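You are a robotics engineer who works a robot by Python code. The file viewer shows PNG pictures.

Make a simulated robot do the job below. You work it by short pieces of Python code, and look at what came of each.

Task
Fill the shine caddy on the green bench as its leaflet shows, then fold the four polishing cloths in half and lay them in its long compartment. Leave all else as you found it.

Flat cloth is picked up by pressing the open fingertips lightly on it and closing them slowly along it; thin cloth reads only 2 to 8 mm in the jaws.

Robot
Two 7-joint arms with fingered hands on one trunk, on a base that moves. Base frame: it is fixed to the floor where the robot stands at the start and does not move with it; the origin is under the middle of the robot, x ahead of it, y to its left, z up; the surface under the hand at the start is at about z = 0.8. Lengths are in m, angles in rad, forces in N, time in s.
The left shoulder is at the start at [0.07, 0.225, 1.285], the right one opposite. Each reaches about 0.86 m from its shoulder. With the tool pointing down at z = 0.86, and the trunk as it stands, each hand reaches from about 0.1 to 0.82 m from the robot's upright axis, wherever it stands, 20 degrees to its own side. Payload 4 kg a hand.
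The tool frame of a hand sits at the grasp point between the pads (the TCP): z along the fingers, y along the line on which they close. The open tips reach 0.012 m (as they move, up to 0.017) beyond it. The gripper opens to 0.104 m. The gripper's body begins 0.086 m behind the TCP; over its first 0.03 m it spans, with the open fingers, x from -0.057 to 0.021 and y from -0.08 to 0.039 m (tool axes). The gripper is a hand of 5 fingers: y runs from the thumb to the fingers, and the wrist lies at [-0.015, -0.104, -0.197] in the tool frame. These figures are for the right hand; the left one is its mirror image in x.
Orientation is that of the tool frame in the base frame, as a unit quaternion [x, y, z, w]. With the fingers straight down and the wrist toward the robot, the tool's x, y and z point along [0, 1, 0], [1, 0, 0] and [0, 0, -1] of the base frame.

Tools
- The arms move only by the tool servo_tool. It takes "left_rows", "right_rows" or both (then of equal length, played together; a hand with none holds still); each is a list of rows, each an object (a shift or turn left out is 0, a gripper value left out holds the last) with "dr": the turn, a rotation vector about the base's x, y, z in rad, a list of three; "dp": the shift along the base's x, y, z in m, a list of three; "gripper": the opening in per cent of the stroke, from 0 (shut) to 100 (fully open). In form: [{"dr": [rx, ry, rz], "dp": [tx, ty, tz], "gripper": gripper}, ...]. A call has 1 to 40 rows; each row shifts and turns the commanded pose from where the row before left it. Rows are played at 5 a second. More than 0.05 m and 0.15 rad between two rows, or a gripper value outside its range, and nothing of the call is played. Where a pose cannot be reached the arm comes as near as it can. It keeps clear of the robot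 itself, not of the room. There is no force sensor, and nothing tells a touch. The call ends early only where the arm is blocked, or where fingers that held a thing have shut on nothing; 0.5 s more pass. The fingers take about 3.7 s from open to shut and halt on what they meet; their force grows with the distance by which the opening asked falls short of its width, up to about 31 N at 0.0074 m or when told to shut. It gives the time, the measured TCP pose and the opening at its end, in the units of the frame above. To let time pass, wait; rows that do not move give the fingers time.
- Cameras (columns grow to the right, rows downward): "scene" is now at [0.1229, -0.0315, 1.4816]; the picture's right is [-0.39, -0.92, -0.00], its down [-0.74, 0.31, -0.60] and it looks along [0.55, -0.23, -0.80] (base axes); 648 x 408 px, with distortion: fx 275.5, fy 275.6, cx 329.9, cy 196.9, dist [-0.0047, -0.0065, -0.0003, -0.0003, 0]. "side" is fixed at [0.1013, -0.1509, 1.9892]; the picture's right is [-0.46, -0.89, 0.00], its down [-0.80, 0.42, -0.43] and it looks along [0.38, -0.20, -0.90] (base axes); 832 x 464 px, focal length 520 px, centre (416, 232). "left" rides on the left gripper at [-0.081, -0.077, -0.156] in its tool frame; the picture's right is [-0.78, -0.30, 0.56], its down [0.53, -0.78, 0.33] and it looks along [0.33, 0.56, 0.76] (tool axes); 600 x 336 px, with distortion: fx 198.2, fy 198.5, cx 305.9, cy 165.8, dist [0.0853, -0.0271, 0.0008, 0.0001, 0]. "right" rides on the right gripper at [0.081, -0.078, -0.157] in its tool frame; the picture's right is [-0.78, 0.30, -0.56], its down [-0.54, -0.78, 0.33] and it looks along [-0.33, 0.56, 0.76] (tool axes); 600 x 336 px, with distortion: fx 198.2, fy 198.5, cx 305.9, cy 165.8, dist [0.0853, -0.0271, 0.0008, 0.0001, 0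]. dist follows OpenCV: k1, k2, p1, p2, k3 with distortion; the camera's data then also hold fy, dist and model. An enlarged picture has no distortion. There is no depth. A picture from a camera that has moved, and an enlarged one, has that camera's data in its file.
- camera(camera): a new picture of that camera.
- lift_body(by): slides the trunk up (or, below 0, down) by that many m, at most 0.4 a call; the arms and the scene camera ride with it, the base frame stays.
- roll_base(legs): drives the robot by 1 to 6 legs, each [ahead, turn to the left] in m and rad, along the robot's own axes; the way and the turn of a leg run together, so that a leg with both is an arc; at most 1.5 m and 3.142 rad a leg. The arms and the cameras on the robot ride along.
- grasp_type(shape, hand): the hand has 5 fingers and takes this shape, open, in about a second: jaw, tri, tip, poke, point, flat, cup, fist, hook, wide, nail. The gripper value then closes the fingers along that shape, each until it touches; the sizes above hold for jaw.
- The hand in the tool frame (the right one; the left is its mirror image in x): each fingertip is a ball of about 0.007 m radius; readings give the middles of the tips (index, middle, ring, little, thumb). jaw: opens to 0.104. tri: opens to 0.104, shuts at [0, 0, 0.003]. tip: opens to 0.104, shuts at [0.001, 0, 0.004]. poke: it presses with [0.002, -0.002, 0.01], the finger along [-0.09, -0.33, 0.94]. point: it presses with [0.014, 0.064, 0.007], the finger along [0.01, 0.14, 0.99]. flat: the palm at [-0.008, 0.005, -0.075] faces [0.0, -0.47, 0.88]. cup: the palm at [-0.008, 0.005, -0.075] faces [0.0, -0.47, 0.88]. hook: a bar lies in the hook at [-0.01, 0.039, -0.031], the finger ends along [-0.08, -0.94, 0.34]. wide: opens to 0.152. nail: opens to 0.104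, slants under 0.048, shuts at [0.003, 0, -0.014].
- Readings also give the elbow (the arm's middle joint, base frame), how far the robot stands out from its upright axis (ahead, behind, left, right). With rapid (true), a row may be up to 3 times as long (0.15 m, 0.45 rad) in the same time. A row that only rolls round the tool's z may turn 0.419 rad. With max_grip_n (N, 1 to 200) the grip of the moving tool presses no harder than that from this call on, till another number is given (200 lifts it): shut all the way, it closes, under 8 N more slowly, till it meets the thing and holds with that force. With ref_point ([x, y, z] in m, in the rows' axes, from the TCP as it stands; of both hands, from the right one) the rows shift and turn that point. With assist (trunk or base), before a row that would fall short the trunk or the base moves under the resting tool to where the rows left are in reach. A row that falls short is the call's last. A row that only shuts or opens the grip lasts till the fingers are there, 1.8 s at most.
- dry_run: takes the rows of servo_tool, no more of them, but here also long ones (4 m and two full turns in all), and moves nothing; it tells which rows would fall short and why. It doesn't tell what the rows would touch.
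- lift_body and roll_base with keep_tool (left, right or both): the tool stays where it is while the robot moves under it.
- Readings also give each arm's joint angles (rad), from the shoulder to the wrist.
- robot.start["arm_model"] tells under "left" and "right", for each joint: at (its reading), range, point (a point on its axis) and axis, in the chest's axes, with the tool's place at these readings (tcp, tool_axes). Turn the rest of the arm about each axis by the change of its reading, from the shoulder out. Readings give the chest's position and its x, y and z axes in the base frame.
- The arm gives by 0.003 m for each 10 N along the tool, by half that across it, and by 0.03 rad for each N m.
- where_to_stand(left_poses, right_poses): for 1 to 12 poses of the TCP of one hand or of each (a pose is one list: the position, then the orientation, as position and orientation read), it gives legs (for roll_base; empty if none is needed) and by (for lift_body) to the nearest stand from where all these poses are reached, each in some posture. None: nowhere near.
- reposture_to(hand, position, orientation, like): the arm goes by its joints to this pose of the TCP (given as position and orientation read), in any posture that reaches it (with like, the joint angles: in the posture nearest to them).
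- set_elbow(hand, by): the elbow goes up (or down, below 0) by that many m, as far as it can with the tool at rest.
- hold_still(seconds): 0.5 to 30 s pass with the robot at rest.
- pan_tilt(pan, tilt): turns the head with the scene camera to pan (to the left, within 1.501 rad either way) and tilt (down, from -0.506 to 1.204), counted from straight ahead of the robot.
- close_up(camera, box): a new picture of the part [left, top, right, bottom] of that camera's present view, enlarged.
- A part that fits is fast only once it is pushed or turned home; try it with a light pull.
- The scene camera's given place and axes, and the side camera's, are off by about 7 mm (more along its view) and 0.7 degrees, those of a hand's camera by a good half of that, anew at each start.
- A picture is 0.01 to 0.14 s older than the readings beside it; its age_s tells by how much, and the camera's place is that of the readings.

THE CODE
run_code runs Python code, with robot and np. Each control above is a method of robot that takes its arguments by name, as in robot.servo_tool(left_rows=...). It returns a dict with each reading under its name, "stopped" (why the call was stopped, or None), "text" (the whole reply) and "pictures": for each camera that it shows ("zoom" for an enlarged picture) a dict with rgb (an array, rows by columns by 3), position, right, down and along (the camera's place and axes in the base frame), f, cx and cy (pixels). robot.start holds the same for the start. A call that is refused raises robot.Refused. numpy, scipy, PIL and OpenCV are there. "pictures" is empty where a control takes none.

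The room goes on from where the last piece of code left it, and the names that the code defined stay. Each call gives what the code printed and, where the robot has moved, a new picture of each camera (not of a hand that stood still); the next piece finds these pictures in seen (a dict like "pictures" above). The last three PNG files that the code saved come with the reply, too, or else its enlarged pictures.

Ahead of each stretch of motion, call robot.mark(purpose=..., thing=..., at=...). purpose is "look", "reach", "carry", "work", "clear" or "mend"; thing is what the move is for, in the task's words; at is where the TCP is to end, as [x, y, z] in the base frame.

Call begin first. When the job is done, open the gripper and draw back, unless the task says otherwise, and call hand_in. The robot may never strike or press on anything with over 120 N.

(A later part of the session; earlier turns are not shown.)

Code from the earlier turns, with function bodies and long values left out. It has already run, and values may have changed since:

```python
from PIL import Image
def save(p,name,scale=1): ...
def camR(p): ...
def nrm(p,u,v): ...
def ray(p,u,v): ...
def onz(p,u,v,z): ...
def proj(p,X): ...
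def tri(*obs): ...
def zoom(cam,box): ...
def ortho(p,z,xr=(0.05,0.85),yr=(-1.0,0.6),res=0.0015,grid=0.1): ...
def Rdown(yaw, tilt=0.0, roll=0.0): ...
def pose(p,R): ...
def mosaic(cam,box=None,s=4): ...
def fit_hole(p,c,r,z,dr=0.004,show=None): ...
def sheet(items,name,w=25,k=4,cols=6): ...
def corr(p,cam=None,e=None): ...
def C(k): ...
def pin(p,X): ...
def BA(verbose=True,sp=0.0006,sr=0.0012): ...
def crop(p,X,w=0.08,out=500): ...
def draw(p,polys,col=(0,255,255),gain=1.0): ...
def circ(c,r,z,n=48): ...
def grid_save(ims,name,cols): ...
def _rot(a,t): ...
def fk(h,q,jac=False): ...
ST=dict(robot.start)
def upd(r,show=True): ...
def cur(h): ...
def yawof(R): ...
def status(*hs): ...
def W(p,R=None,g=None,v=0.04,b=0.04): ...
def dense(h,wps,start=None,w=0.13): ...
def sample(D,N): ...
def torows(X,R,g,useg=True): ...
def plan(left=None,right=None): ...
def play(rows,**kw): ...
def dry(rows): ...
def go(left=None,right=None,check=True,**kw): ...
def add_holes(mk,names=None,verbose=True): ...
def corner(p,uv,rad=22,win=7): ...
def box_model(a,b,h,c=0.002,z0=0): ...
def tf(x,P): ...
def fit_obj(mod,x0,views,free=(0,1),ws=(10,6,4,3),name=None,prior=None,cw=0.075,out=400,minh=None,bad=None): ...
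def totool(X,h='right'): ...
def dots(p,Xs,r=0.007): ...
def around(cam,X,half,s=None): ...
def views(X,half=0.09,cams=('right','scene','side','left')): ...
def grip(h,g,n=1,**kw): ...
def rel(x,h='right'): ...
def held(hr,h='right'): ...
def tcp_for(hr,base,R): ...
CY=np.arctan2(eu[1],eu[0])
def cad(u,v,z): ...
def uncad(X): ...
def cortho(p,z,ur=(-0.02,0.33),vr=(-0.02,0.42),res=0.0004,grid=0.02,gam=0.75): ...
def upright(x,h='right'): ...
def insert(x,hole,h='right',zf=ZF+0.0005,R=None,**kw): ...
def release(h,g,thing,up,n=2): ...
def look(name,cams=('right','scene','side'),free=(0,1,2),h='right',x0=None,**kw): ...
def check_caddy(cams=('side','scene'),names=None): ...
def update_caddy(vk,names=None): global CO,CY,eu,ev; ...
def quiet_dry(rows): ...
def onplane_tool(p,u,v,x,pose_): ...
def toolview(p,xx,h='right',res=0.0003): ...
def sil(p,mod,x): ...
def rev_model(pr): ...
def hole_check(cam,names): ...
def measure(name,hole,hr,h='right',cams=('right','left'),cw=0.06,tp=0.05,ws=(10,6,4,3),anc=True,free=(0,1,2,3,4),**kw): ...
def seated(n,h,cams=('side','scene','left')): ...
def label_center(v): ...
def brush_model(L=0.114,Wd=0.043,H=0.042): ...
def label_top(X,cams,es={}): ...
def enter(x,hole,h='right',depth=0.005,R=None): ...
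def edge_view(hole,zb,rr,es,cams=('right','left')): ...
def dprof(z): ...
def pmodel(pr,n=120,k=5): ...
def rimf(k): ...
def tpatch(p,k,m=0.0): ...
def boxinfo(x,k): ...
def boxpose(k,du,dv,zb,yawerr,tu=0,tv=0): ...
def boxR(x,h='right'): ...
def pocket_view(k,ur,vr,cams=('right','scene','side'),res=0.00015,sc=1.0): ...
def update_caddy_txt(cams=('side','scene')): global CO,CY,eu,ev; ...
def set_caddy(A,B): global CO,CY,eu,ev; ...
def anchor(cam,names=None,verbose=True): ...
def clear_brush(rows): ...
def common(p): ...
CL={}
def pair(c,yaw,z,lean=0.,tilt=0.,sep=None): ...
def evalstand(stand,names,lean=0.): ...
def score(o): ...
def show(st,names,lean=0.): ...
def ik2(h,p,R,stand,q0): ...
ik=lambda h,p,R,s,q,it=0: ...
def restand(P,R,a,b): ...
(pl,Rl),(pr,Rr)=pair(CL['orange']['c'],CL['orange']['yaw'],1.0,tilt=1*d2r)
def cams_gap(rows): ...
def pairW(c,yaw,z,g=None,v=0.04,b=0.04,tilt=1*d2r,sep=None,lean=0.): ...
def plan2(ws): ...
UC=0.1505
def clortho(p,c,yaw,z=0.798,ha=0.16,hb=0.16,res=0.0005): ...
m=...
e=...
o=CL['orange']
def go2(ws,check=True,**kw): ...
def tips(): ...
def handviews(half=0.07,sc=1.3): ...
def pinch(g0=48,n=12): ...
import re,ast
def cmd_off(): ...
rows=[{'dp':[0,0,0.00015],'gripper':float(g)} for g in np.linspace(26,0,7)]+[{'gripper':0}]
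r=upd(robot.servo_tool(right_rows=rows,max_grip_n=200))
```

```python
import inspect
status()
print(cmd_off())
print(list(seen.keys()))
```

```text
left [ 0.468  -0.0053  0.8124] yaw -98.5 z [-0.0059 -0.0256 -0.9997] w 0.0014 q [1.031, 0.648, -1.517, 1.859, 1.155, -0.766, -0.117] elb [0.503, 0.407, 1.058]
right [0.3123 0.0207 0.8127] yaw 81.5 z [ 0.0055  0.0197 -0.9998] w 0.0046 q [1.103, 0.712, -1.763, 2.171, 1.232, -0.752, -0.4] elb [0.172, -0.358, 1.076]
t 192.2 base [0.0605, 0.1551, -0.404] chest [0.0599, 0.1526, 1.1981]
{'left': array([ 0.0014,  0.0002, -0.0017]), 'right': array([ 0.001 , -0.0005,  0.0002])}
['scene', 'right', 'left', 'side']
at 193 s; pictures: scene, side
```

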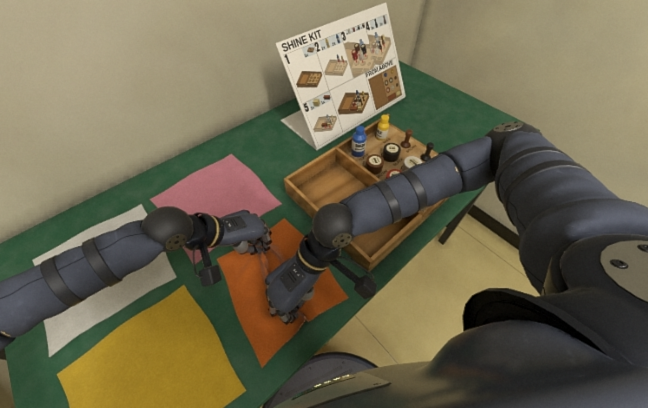

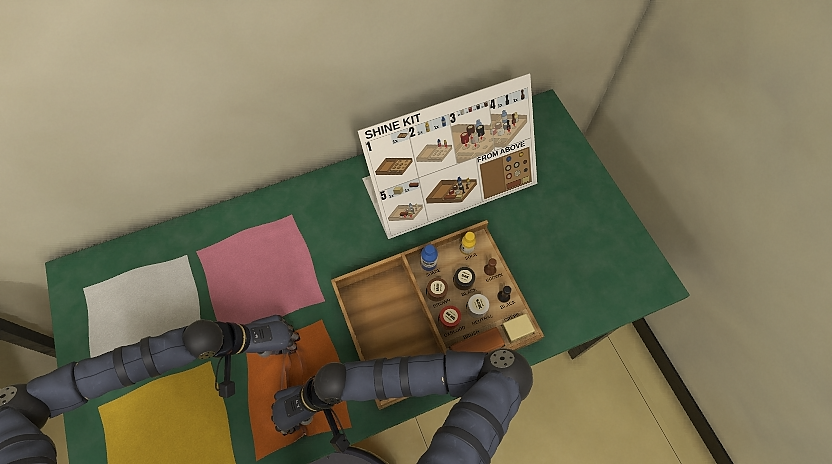

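```python
o=CL['orange'];print(o)
robot.mark(purpose='work',thing='orange polishing cloth',at=[0.31,0.02,0.92])
rows=[{'dp':[0,0,d]} for d in (0.006,0.011,0.014,0.01)]
r=play({'left_rows':rows,'right_rows':rows})
tips()
handviews(0.12)
z_=around('scene',np.r_[o['c'][:2],0.82],0.2);save(z_,'b.png',1.5)
z_=around('side',np.r_[o['c'][:2],0.82],0.2);save(z_,'c.png',1.5)
```

```text
{'c': array([0.3866, 0.0103]), 'yaw': np.float64(-0.14335218548551673), 'L': np.float64(0.2524805813498645), 'Wd': np.float64(0.24964820208783806), 'mid': [(0.11, np.float64(-1.3), 250), (0.08, np.float64(-3.8), 249), (0.04, np.float64(-5.5), 252), (0, np.float64(-4.3), 256), (-0.04, np.float64(-2.0), 252), (-0.08, np.float64(-1.0), 248), (-0.11, np.float64(-0.5), 249)], 'ends': (np.float64(0.13499999999999998), np.float64(-0.12100000000000025)), 'g': array([0.3903, 0.0082])}
left [ 0.4694 -0.0049  0.8515] w 0.0014 tip bottoms [0.8393 0.8418 0.8439 0.8573 0.8457] y [0.0111 0.0059 0.0028 0.005  0.0012]
right [0.3121 0.0202 0.8536] w 0.0026 tip bottoms [0.8426 0.8441 0.8459 0.8582 0.8492] y [0.0088 0.0081 0.0042 0.0064 0.004 ]
chest [0.0605, 0.1523, 1.198] t 193.9
at 194 s; pictures: scene, right, left, side, a.png, b.png, c.png
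```

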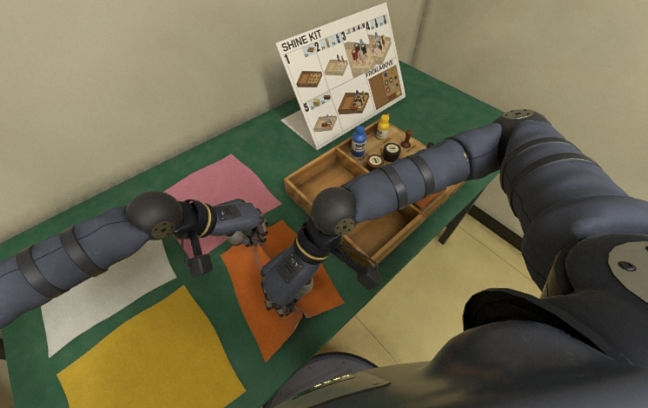

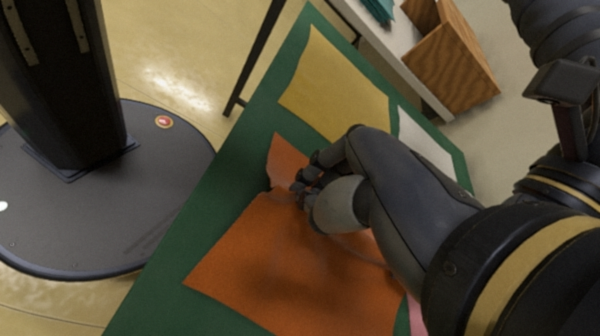

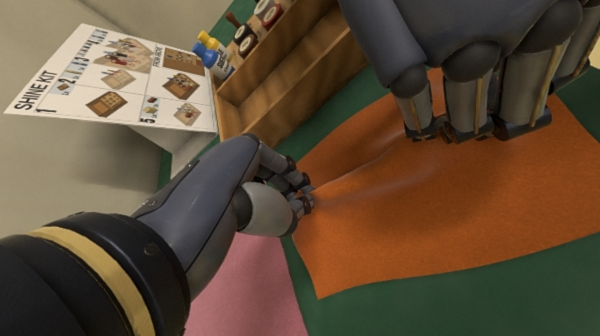

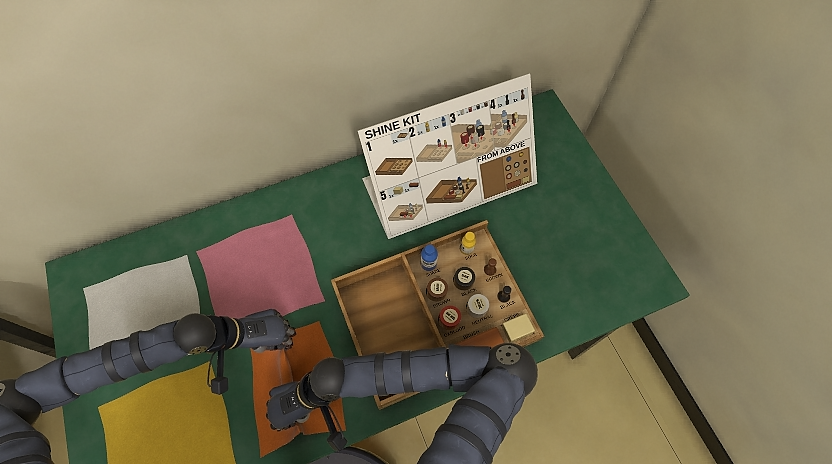

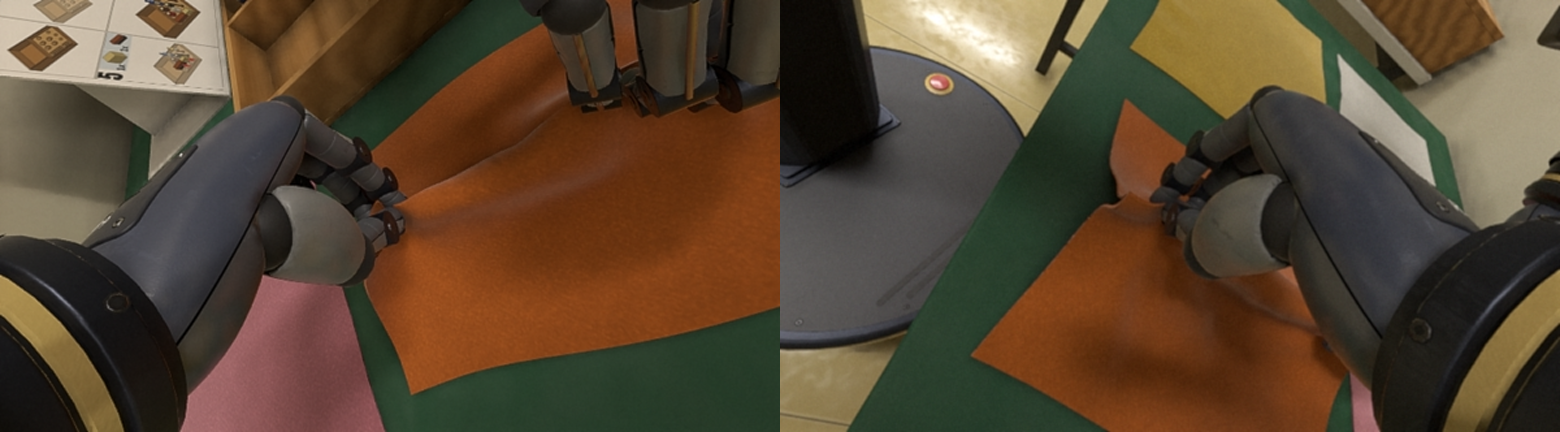

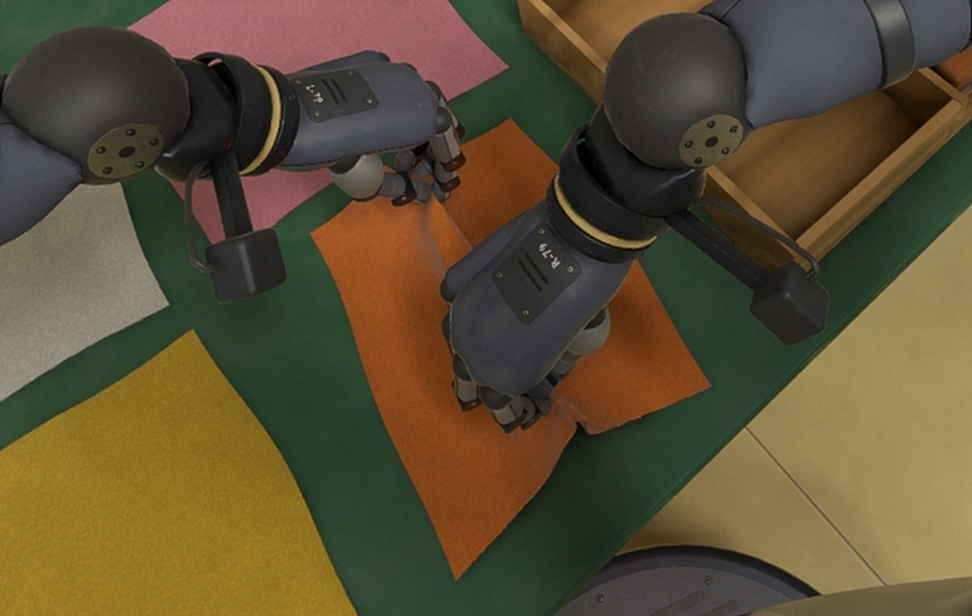

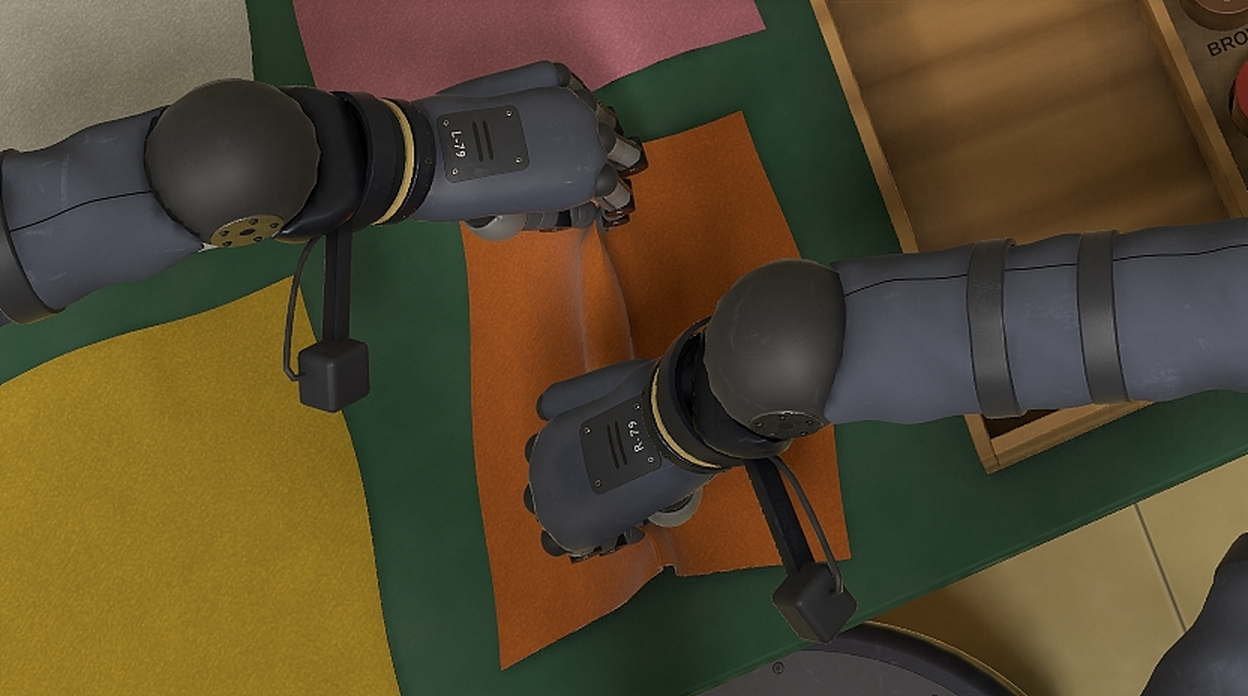

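```python
rows=[{'dp':[0,0,d]} for d in (0.012,0.02,0.02,0.016,0.008)]
r=play({'left_rows':rows,'right_rows':rows})
tips()
handviews(0.14)
z_=around('scene',np.r_[o['c'][:2],0.87],0.2);save(z_,'b.png',1.5)
z_=around('side',np.r_[o['c'][:2],0.87],0.2);save(z_,'c.png',1.5)
```

```text
left [ 0.4696 -0.0049  0.9277] w 0.0014 tip bottoms [0.9155 0.918  0.9201 0.9335 0.9219] y [0.0111 0.0059 0.0028 0.005  0.0012]
right [0.3122 0.0203 0.9293] w 0.0026 tip bottoms [0.9183 0.9198 0.9216 0.9339 0.9249] y [0.0088 0.0081 0.0042 0.0064 0.004 ]
chest [0.0605, 0.1524, 1.1992] t 195.6
at 196 s; pictures: scene, right, left, side, a.png, b.png, c.png
```

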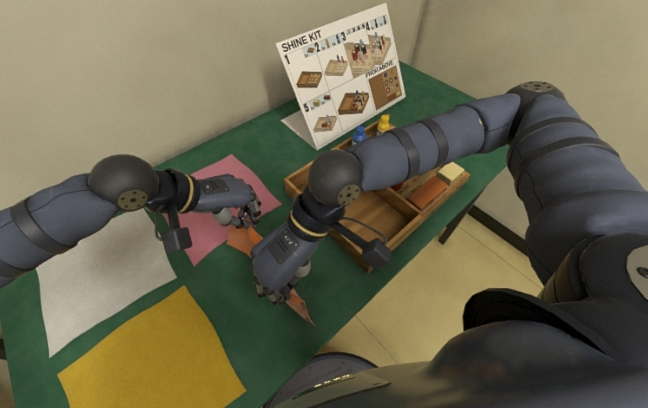

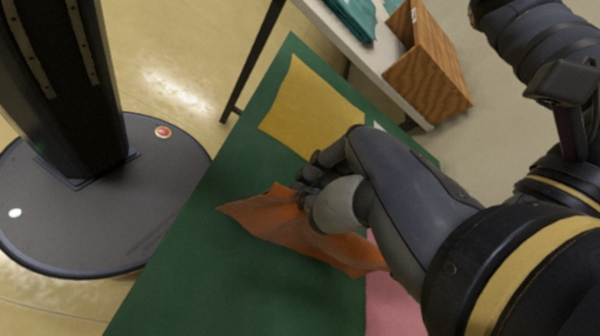

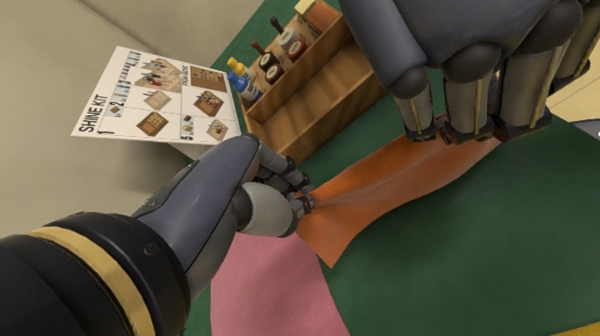

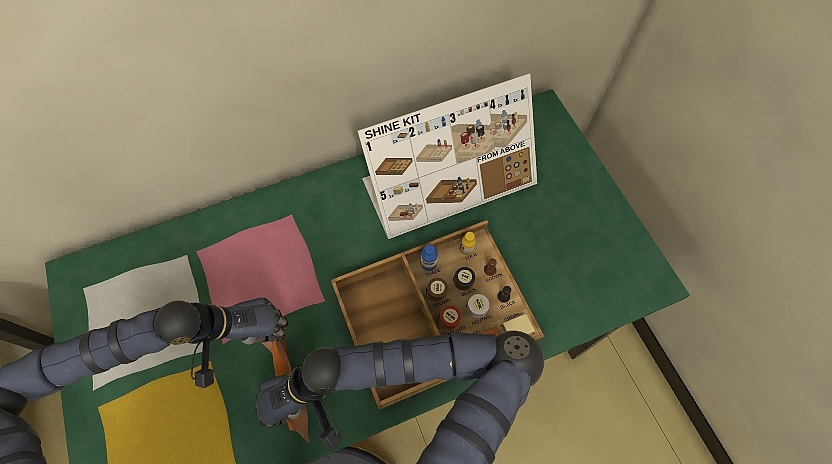

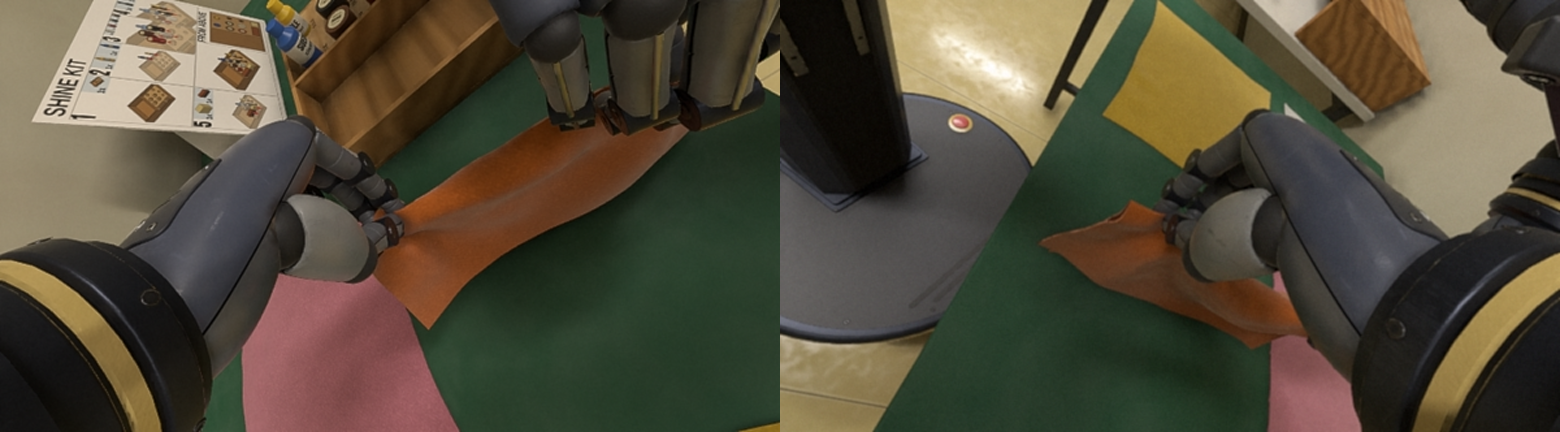

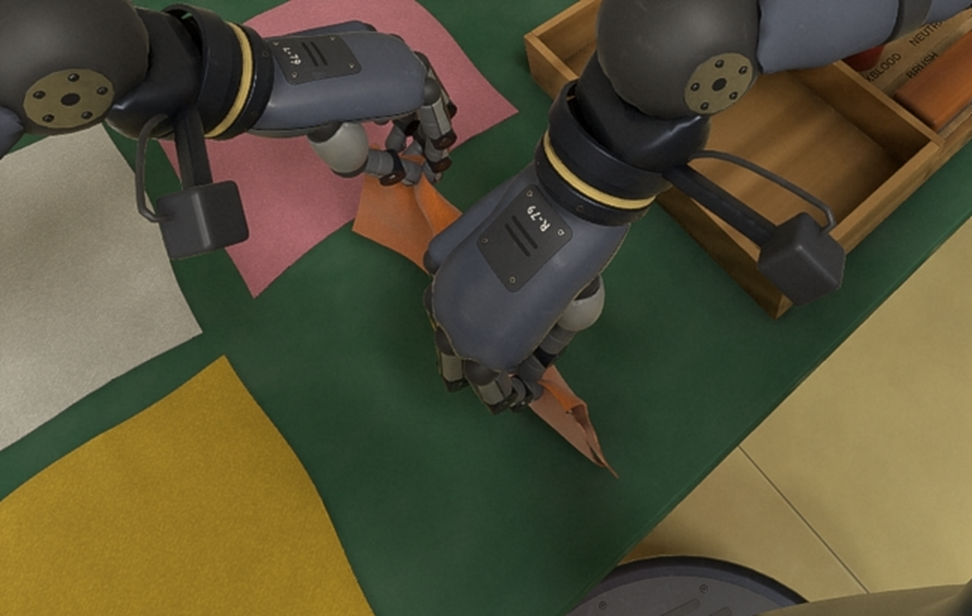

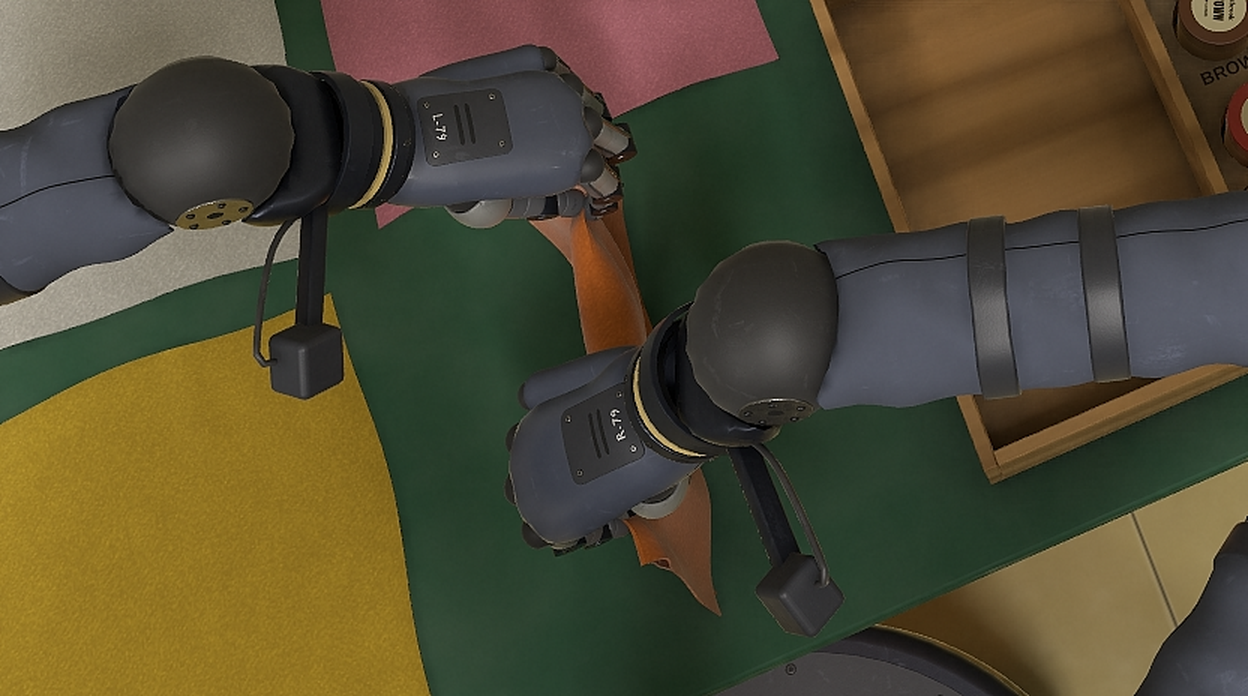

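```python
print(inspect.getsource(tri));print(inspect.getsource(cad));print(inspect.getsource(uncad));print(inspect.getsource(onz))
zs=around('scene',np.r_[o['c'][:2],0.87],0.2);zd=around('side',np.r_[o['c'][:2],0.87],0.2)
pl=C('left');pr=C('right')
def mid():
    a,b=cur('left')[0],cur('right')[0];return (a+b)/2,np.arctan2(*(a-b)[1::-1]),np.linalg.norm(a-b)/2
m,yw,sp=mid();print(m,yw,sp,uncad(m),CY)
e=np.array([np.cos(yw),np.sin(yw),0]);n=np.array([-e[1],e[0],0])
try:
    X=tri([(zs,(617/1.5,475/1.5)),(zd,(718/1.5,614/1.5)),(pr,(216,208))]);print(X)
except Exception as ex: print(ex)
```

```text
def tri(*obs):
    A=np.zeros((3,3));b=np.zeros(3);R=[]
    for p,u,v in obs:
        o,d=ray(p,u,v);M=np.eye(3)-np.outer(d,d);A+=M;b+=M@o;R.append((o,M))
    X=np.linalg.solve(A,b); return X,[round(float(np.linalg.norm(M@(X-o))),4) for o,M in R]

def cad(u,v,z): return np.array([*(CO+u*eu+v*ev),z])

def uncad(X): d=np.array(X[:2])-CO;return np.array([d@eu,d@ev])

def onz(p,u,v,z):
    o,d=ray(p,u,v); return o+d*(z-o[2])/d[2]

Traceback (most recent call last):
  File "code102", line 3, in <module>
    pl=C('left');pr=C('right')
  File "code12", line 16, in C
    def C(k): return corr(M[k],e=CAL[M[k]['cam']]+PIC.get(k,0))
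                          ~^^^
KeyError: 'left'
at 196 s; pictures: 1205_zoom.png, 1207_zoom.png
```

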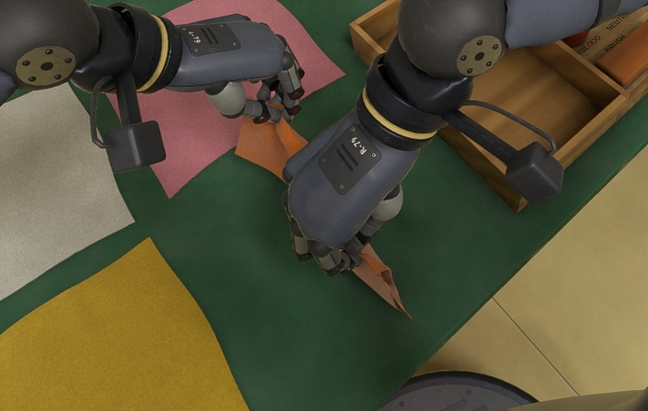

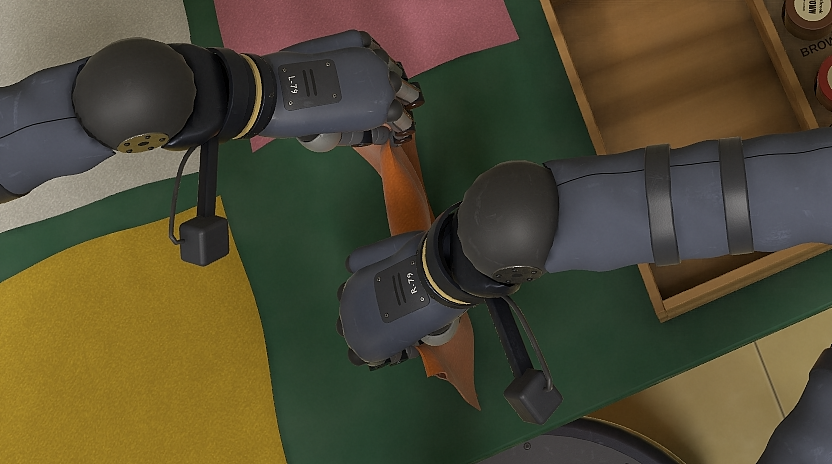

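```python
def now(cam): 
    p=corr(robot.camera(camera=cam)['pictures'][cam],cam);p['cam']=cam;return p
pl=now('left');pr=now('right')
def mid():
    a,b=cur('left')[0],cur('right')[0];return (a+b)/2,np.arctan2(*(a-b)[1::-1]),np.linalg.norm(a-b)/2
m,yw,sp=mid();print(m,yw,sp,uncad(m),CY)
e=np.array([np.cos(yw),np.sin(yw),0]);n=np.array([-e[1],e[0],0])
X,res=tri((zs,617/1.5,475/1.5),(zd,718/1.5,614/1.5),(pr,216,208));print(X,res,(X-m)@e,(X-m)@n)
X,res=tri((zs,352/1.5,229/1.5),(pl,332,267));print(X,res,(X-m)@e,(X-m)@n)
ws=[pairW(cad(UC,0.44,0),CY,0.925),pairW(cad(UC,0.36,0),CY,0.91,v=0.03),pairW(cad(UC,0.315,0),CY,0.875,v=0.02)]
rows=plan2(ws);print(len(rows['left_rows']));print(dry(rows))
```

```text
[0.3909 0.0077 0.9285] -0.15875437512527105 0.07970627327883298 [0.1219 0.5564] -0.07612124413119321
[0.2596 0.0111 0.8491] [0.002, 0.0026, 0.0042] -0.13017923260264735 -0.017379434656087094
[0.5125 0.0348 0.8563] [0.0054, 0.0054] 0.11574508134583134 0.0460206001796108
11
every row is in reach
left fingertips at the last pose, as now bent (base frame): [[0.474, -0.252, 0.87], [0.491, -0.248, 0.872], [0.507, -0.246, 0.874], [0.523, -0.249, 0.887], [0.479, -0.242, 0.876]]
right fingertips at the last pose, as now bent (base frame): [[0.316, -0.219, 0.872], [0.335, -0.222, 0.873], [0.35, -0.227, 0.875], [0.364, -0.226, 0.888], [0.323, -0.225, 0.878]]
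at 196 s; pictures: scene, side
```

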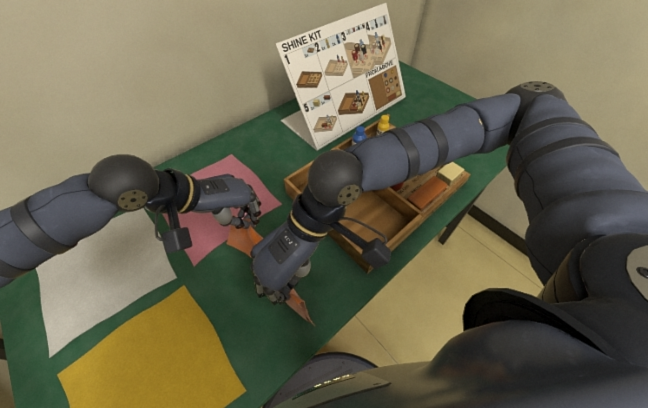

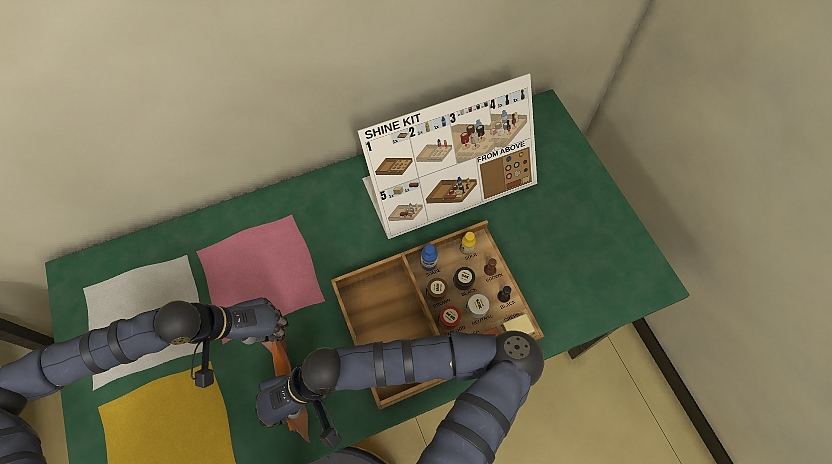

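```python
U1=0.154
robot.mark(purpose='carry',thing='orange polishing cloth',at=list(np.round(cad(U1-0.08,0.285,0.83),3)))
ws=[pairW(cad(U1,0.46,0),CY,0.918),pairW(cad(U1,0.375,0),CY,0.898,v=0.03),pairW(cad(U1,0.32,0),CY,0.868,v=0.02)]
r=go2(ws)
tips()
def look(z=0.83,half=0.2):
    handviews(0.14)
    z_=around('scene',cad(UC,0.31,z),half);save(z_,'b.png',1.5)
    z_=around('side',cad(UC,0.31,z),half);save(z_,'c.png',1.5)
look()
```

```text
left [ 0.4847 -0.2368  0.8679] w 0.0014 tip bottoms [0.8555 0.8582 0.8603 0.8738 0.8621] y [0.0111 0.0059 0.0028 0.005  0.0012]
right [ 0.3252 -0.2244  0.8677] w 0.0026 tip bottoms [0.8568 0.8582 0.8599 0.8722 0.8622] y [0.0088 0.0081 0.0042 0.0064 0.0044]
chest [0.0605, 0.1521, 1.1981] t 199.3
at 199 s; pictures: scene, right, left, side, a.png, b.png, c.png
```

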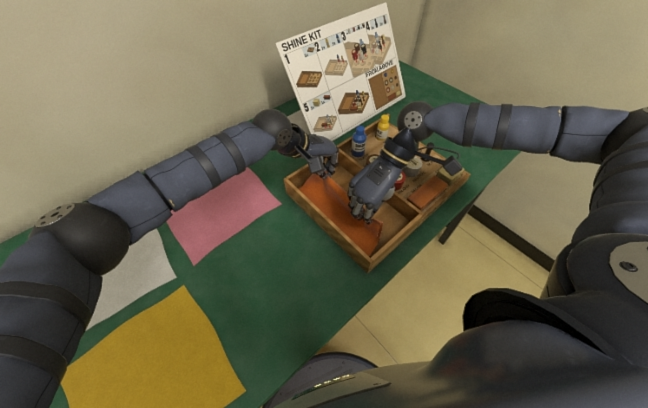

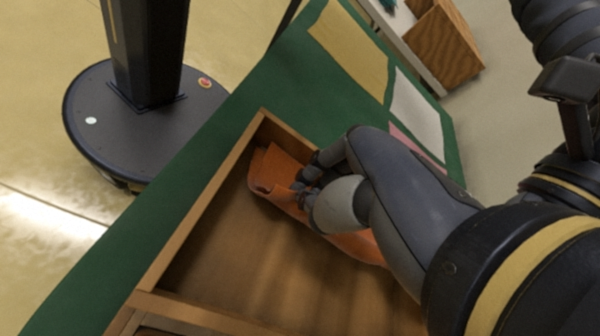

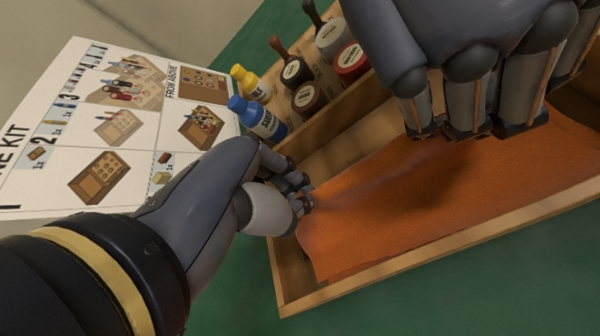

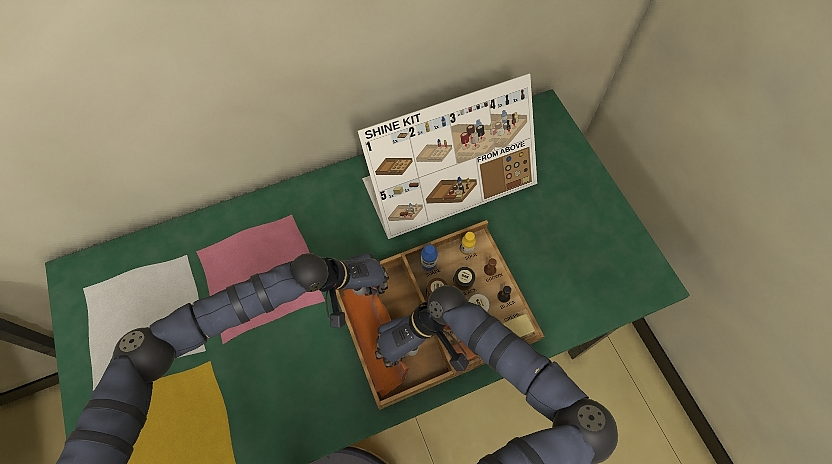

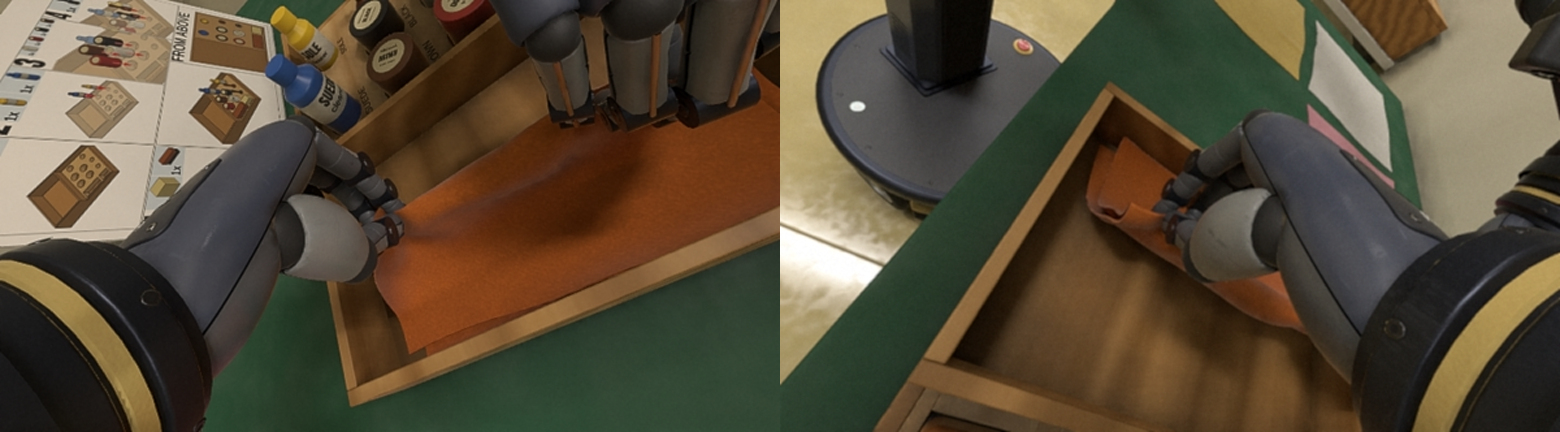

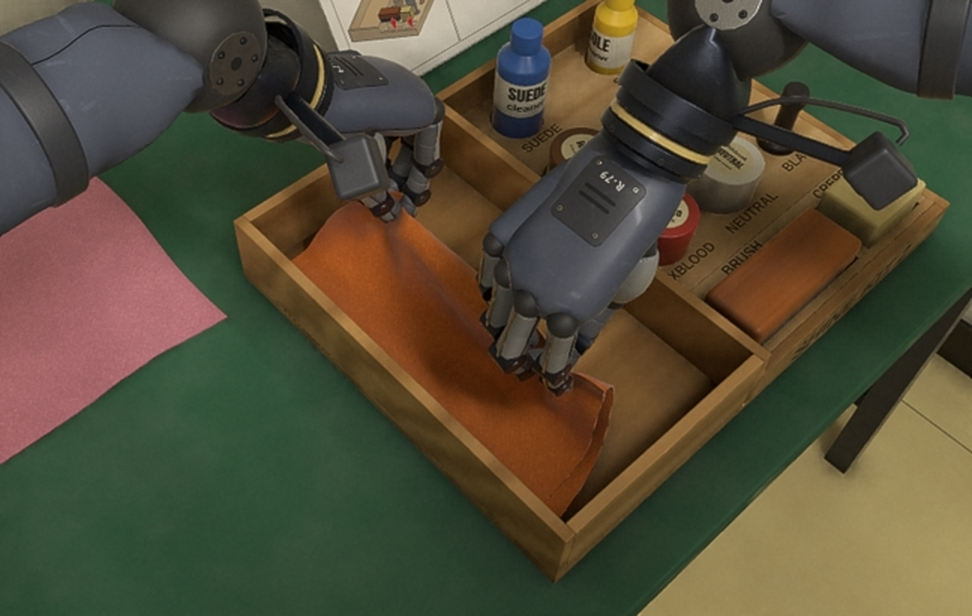

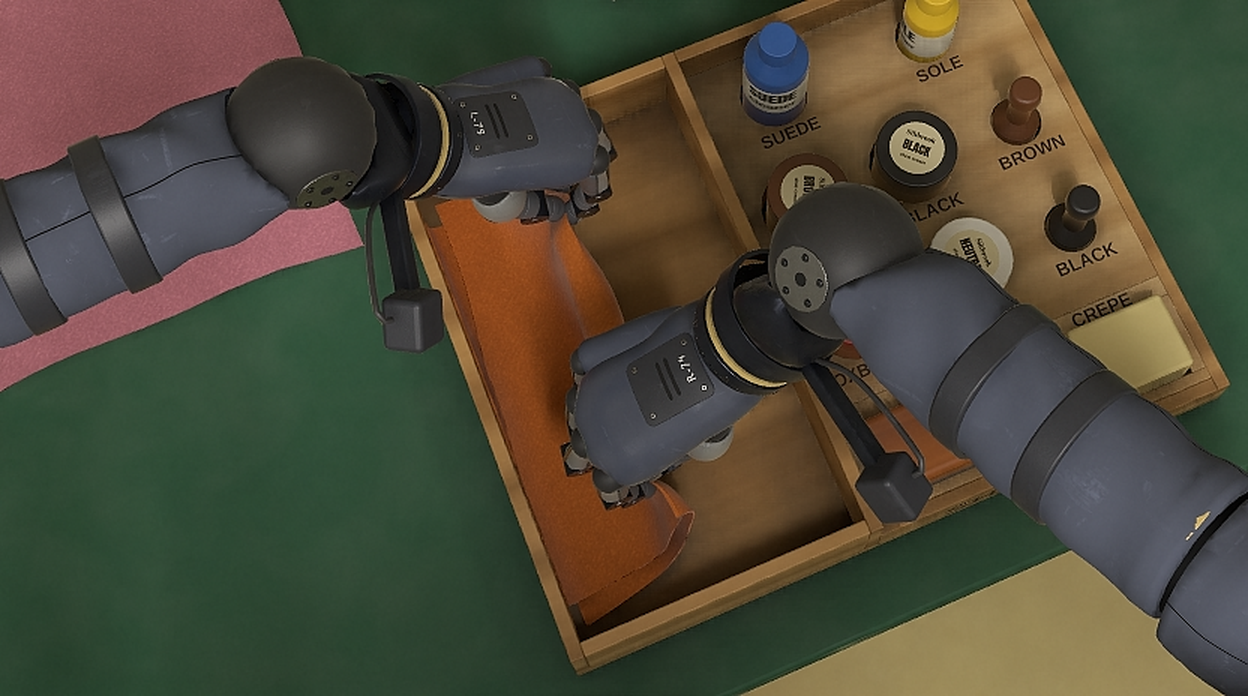

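```python
ws=[pairW(cad(U1,0.30,0),CY,0.843,v=0.015),pairW(cad(U1,0.284,0),CY,0.829,v=0.012)]
r=go2(ws)
tips()
look()
```

```text
left [ 0.4821 -0.2721  0.8282] w 0.0014 tip bottoms [0.8159 0.8185 0.8205 0.8339 0.8224] y [0.0111 0.0059 0.0028 0.005  0.0012]
right [ 0.3226 -0.2595  0.8292] w 0.0026 tip bottoms [0.8182 0.8195 0.8213 0.8336 0.8236] y [0.0088 0.0081 0.0042 0.0064 0.0044]
chest [0.0606, 0.1525, 1.1981] t 201.0
at 201 s; pictures: scene, right, left, side, a.png, b.png, c.png
```

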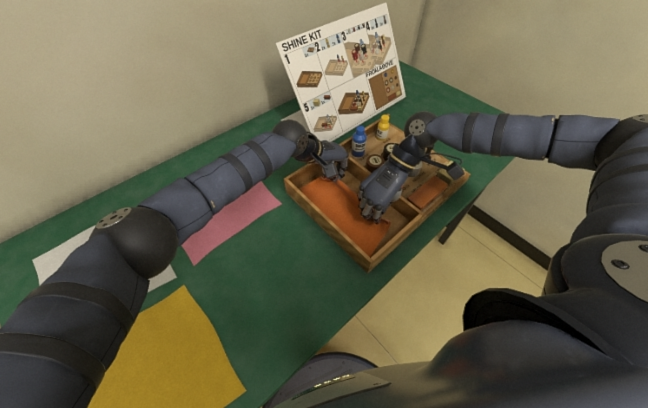

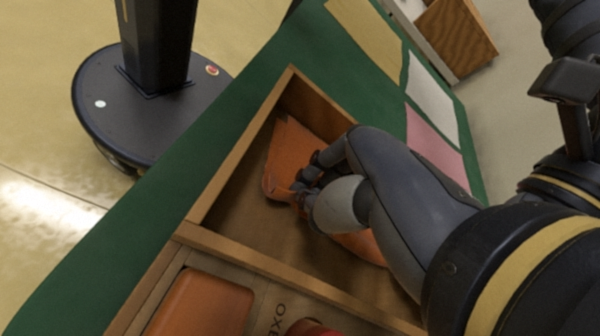

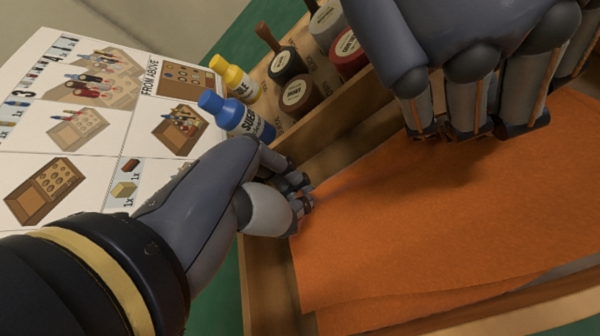

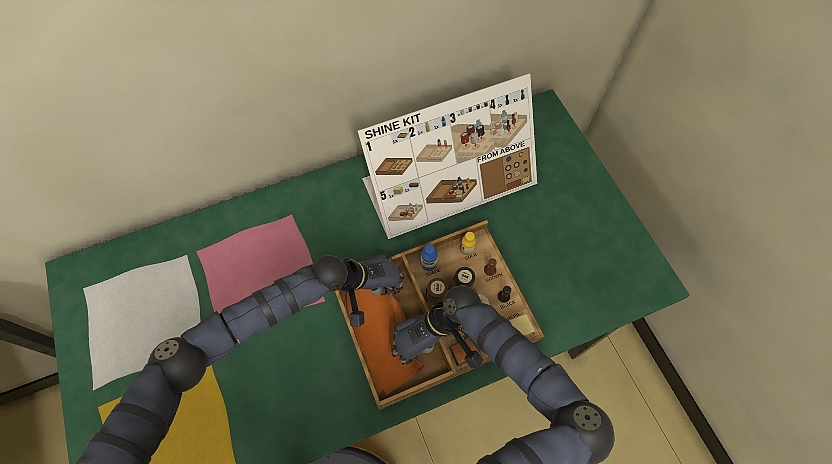

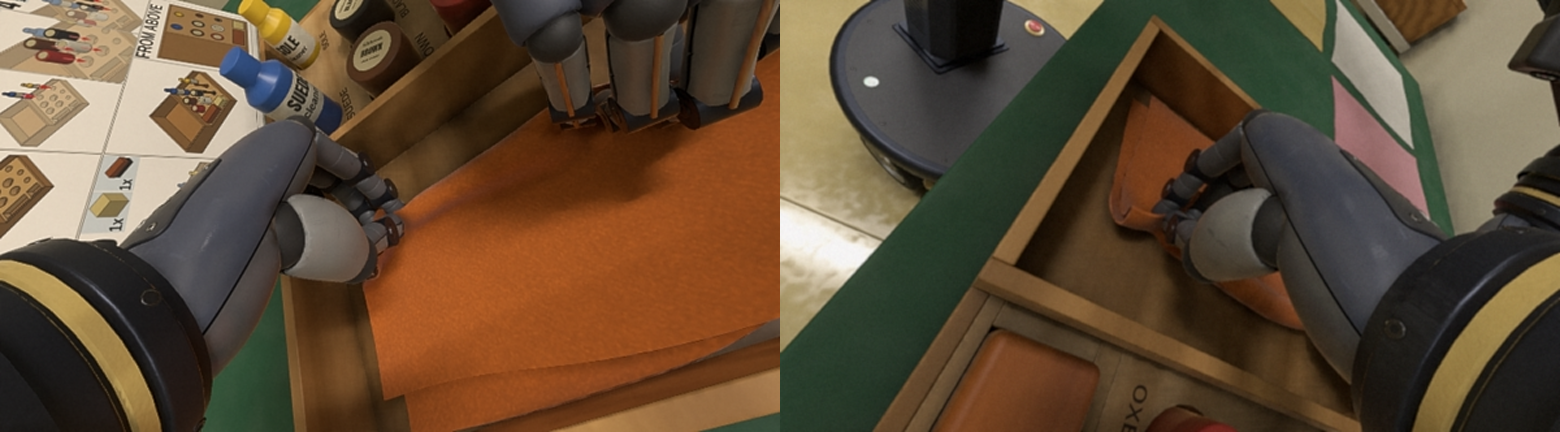

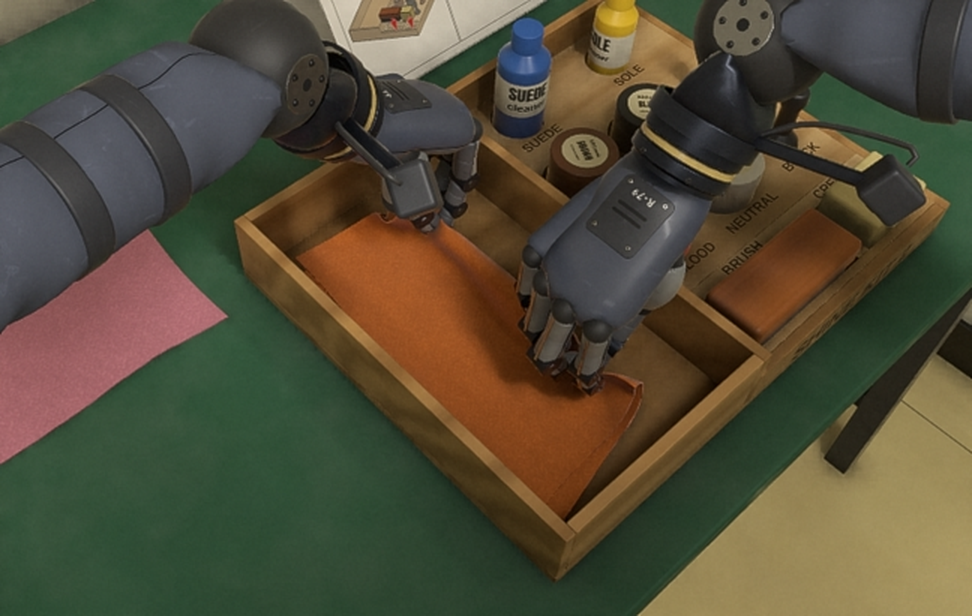

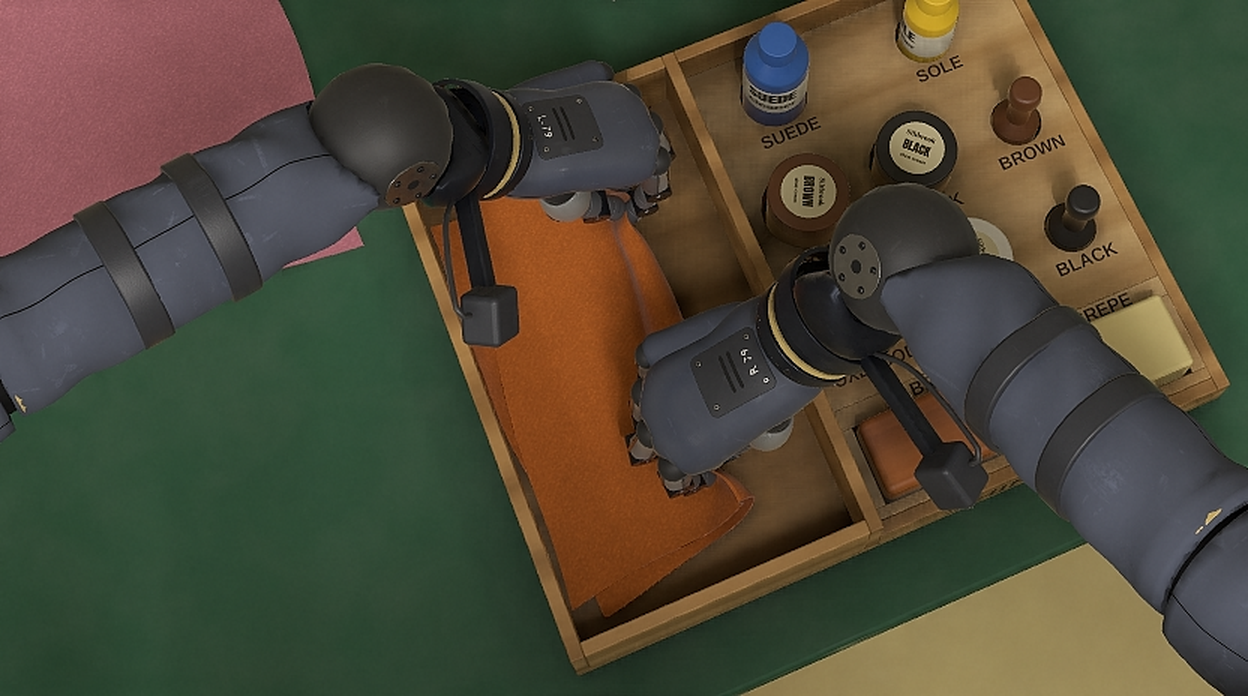

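```python
zd=around('side',cad(UC,0.31,0.83),0.2);pl=now('left');pr=now('right')
ims=[cortho(p,0.81,ur=(-0.02,0.32),vr=(0.2,0.42),res=0.0004) for p in (zd,pl,pr)]
Image.fromarray(np.hstack(ims)).save('a.png')
```

```text
at 201 s; pictures: a.png
```

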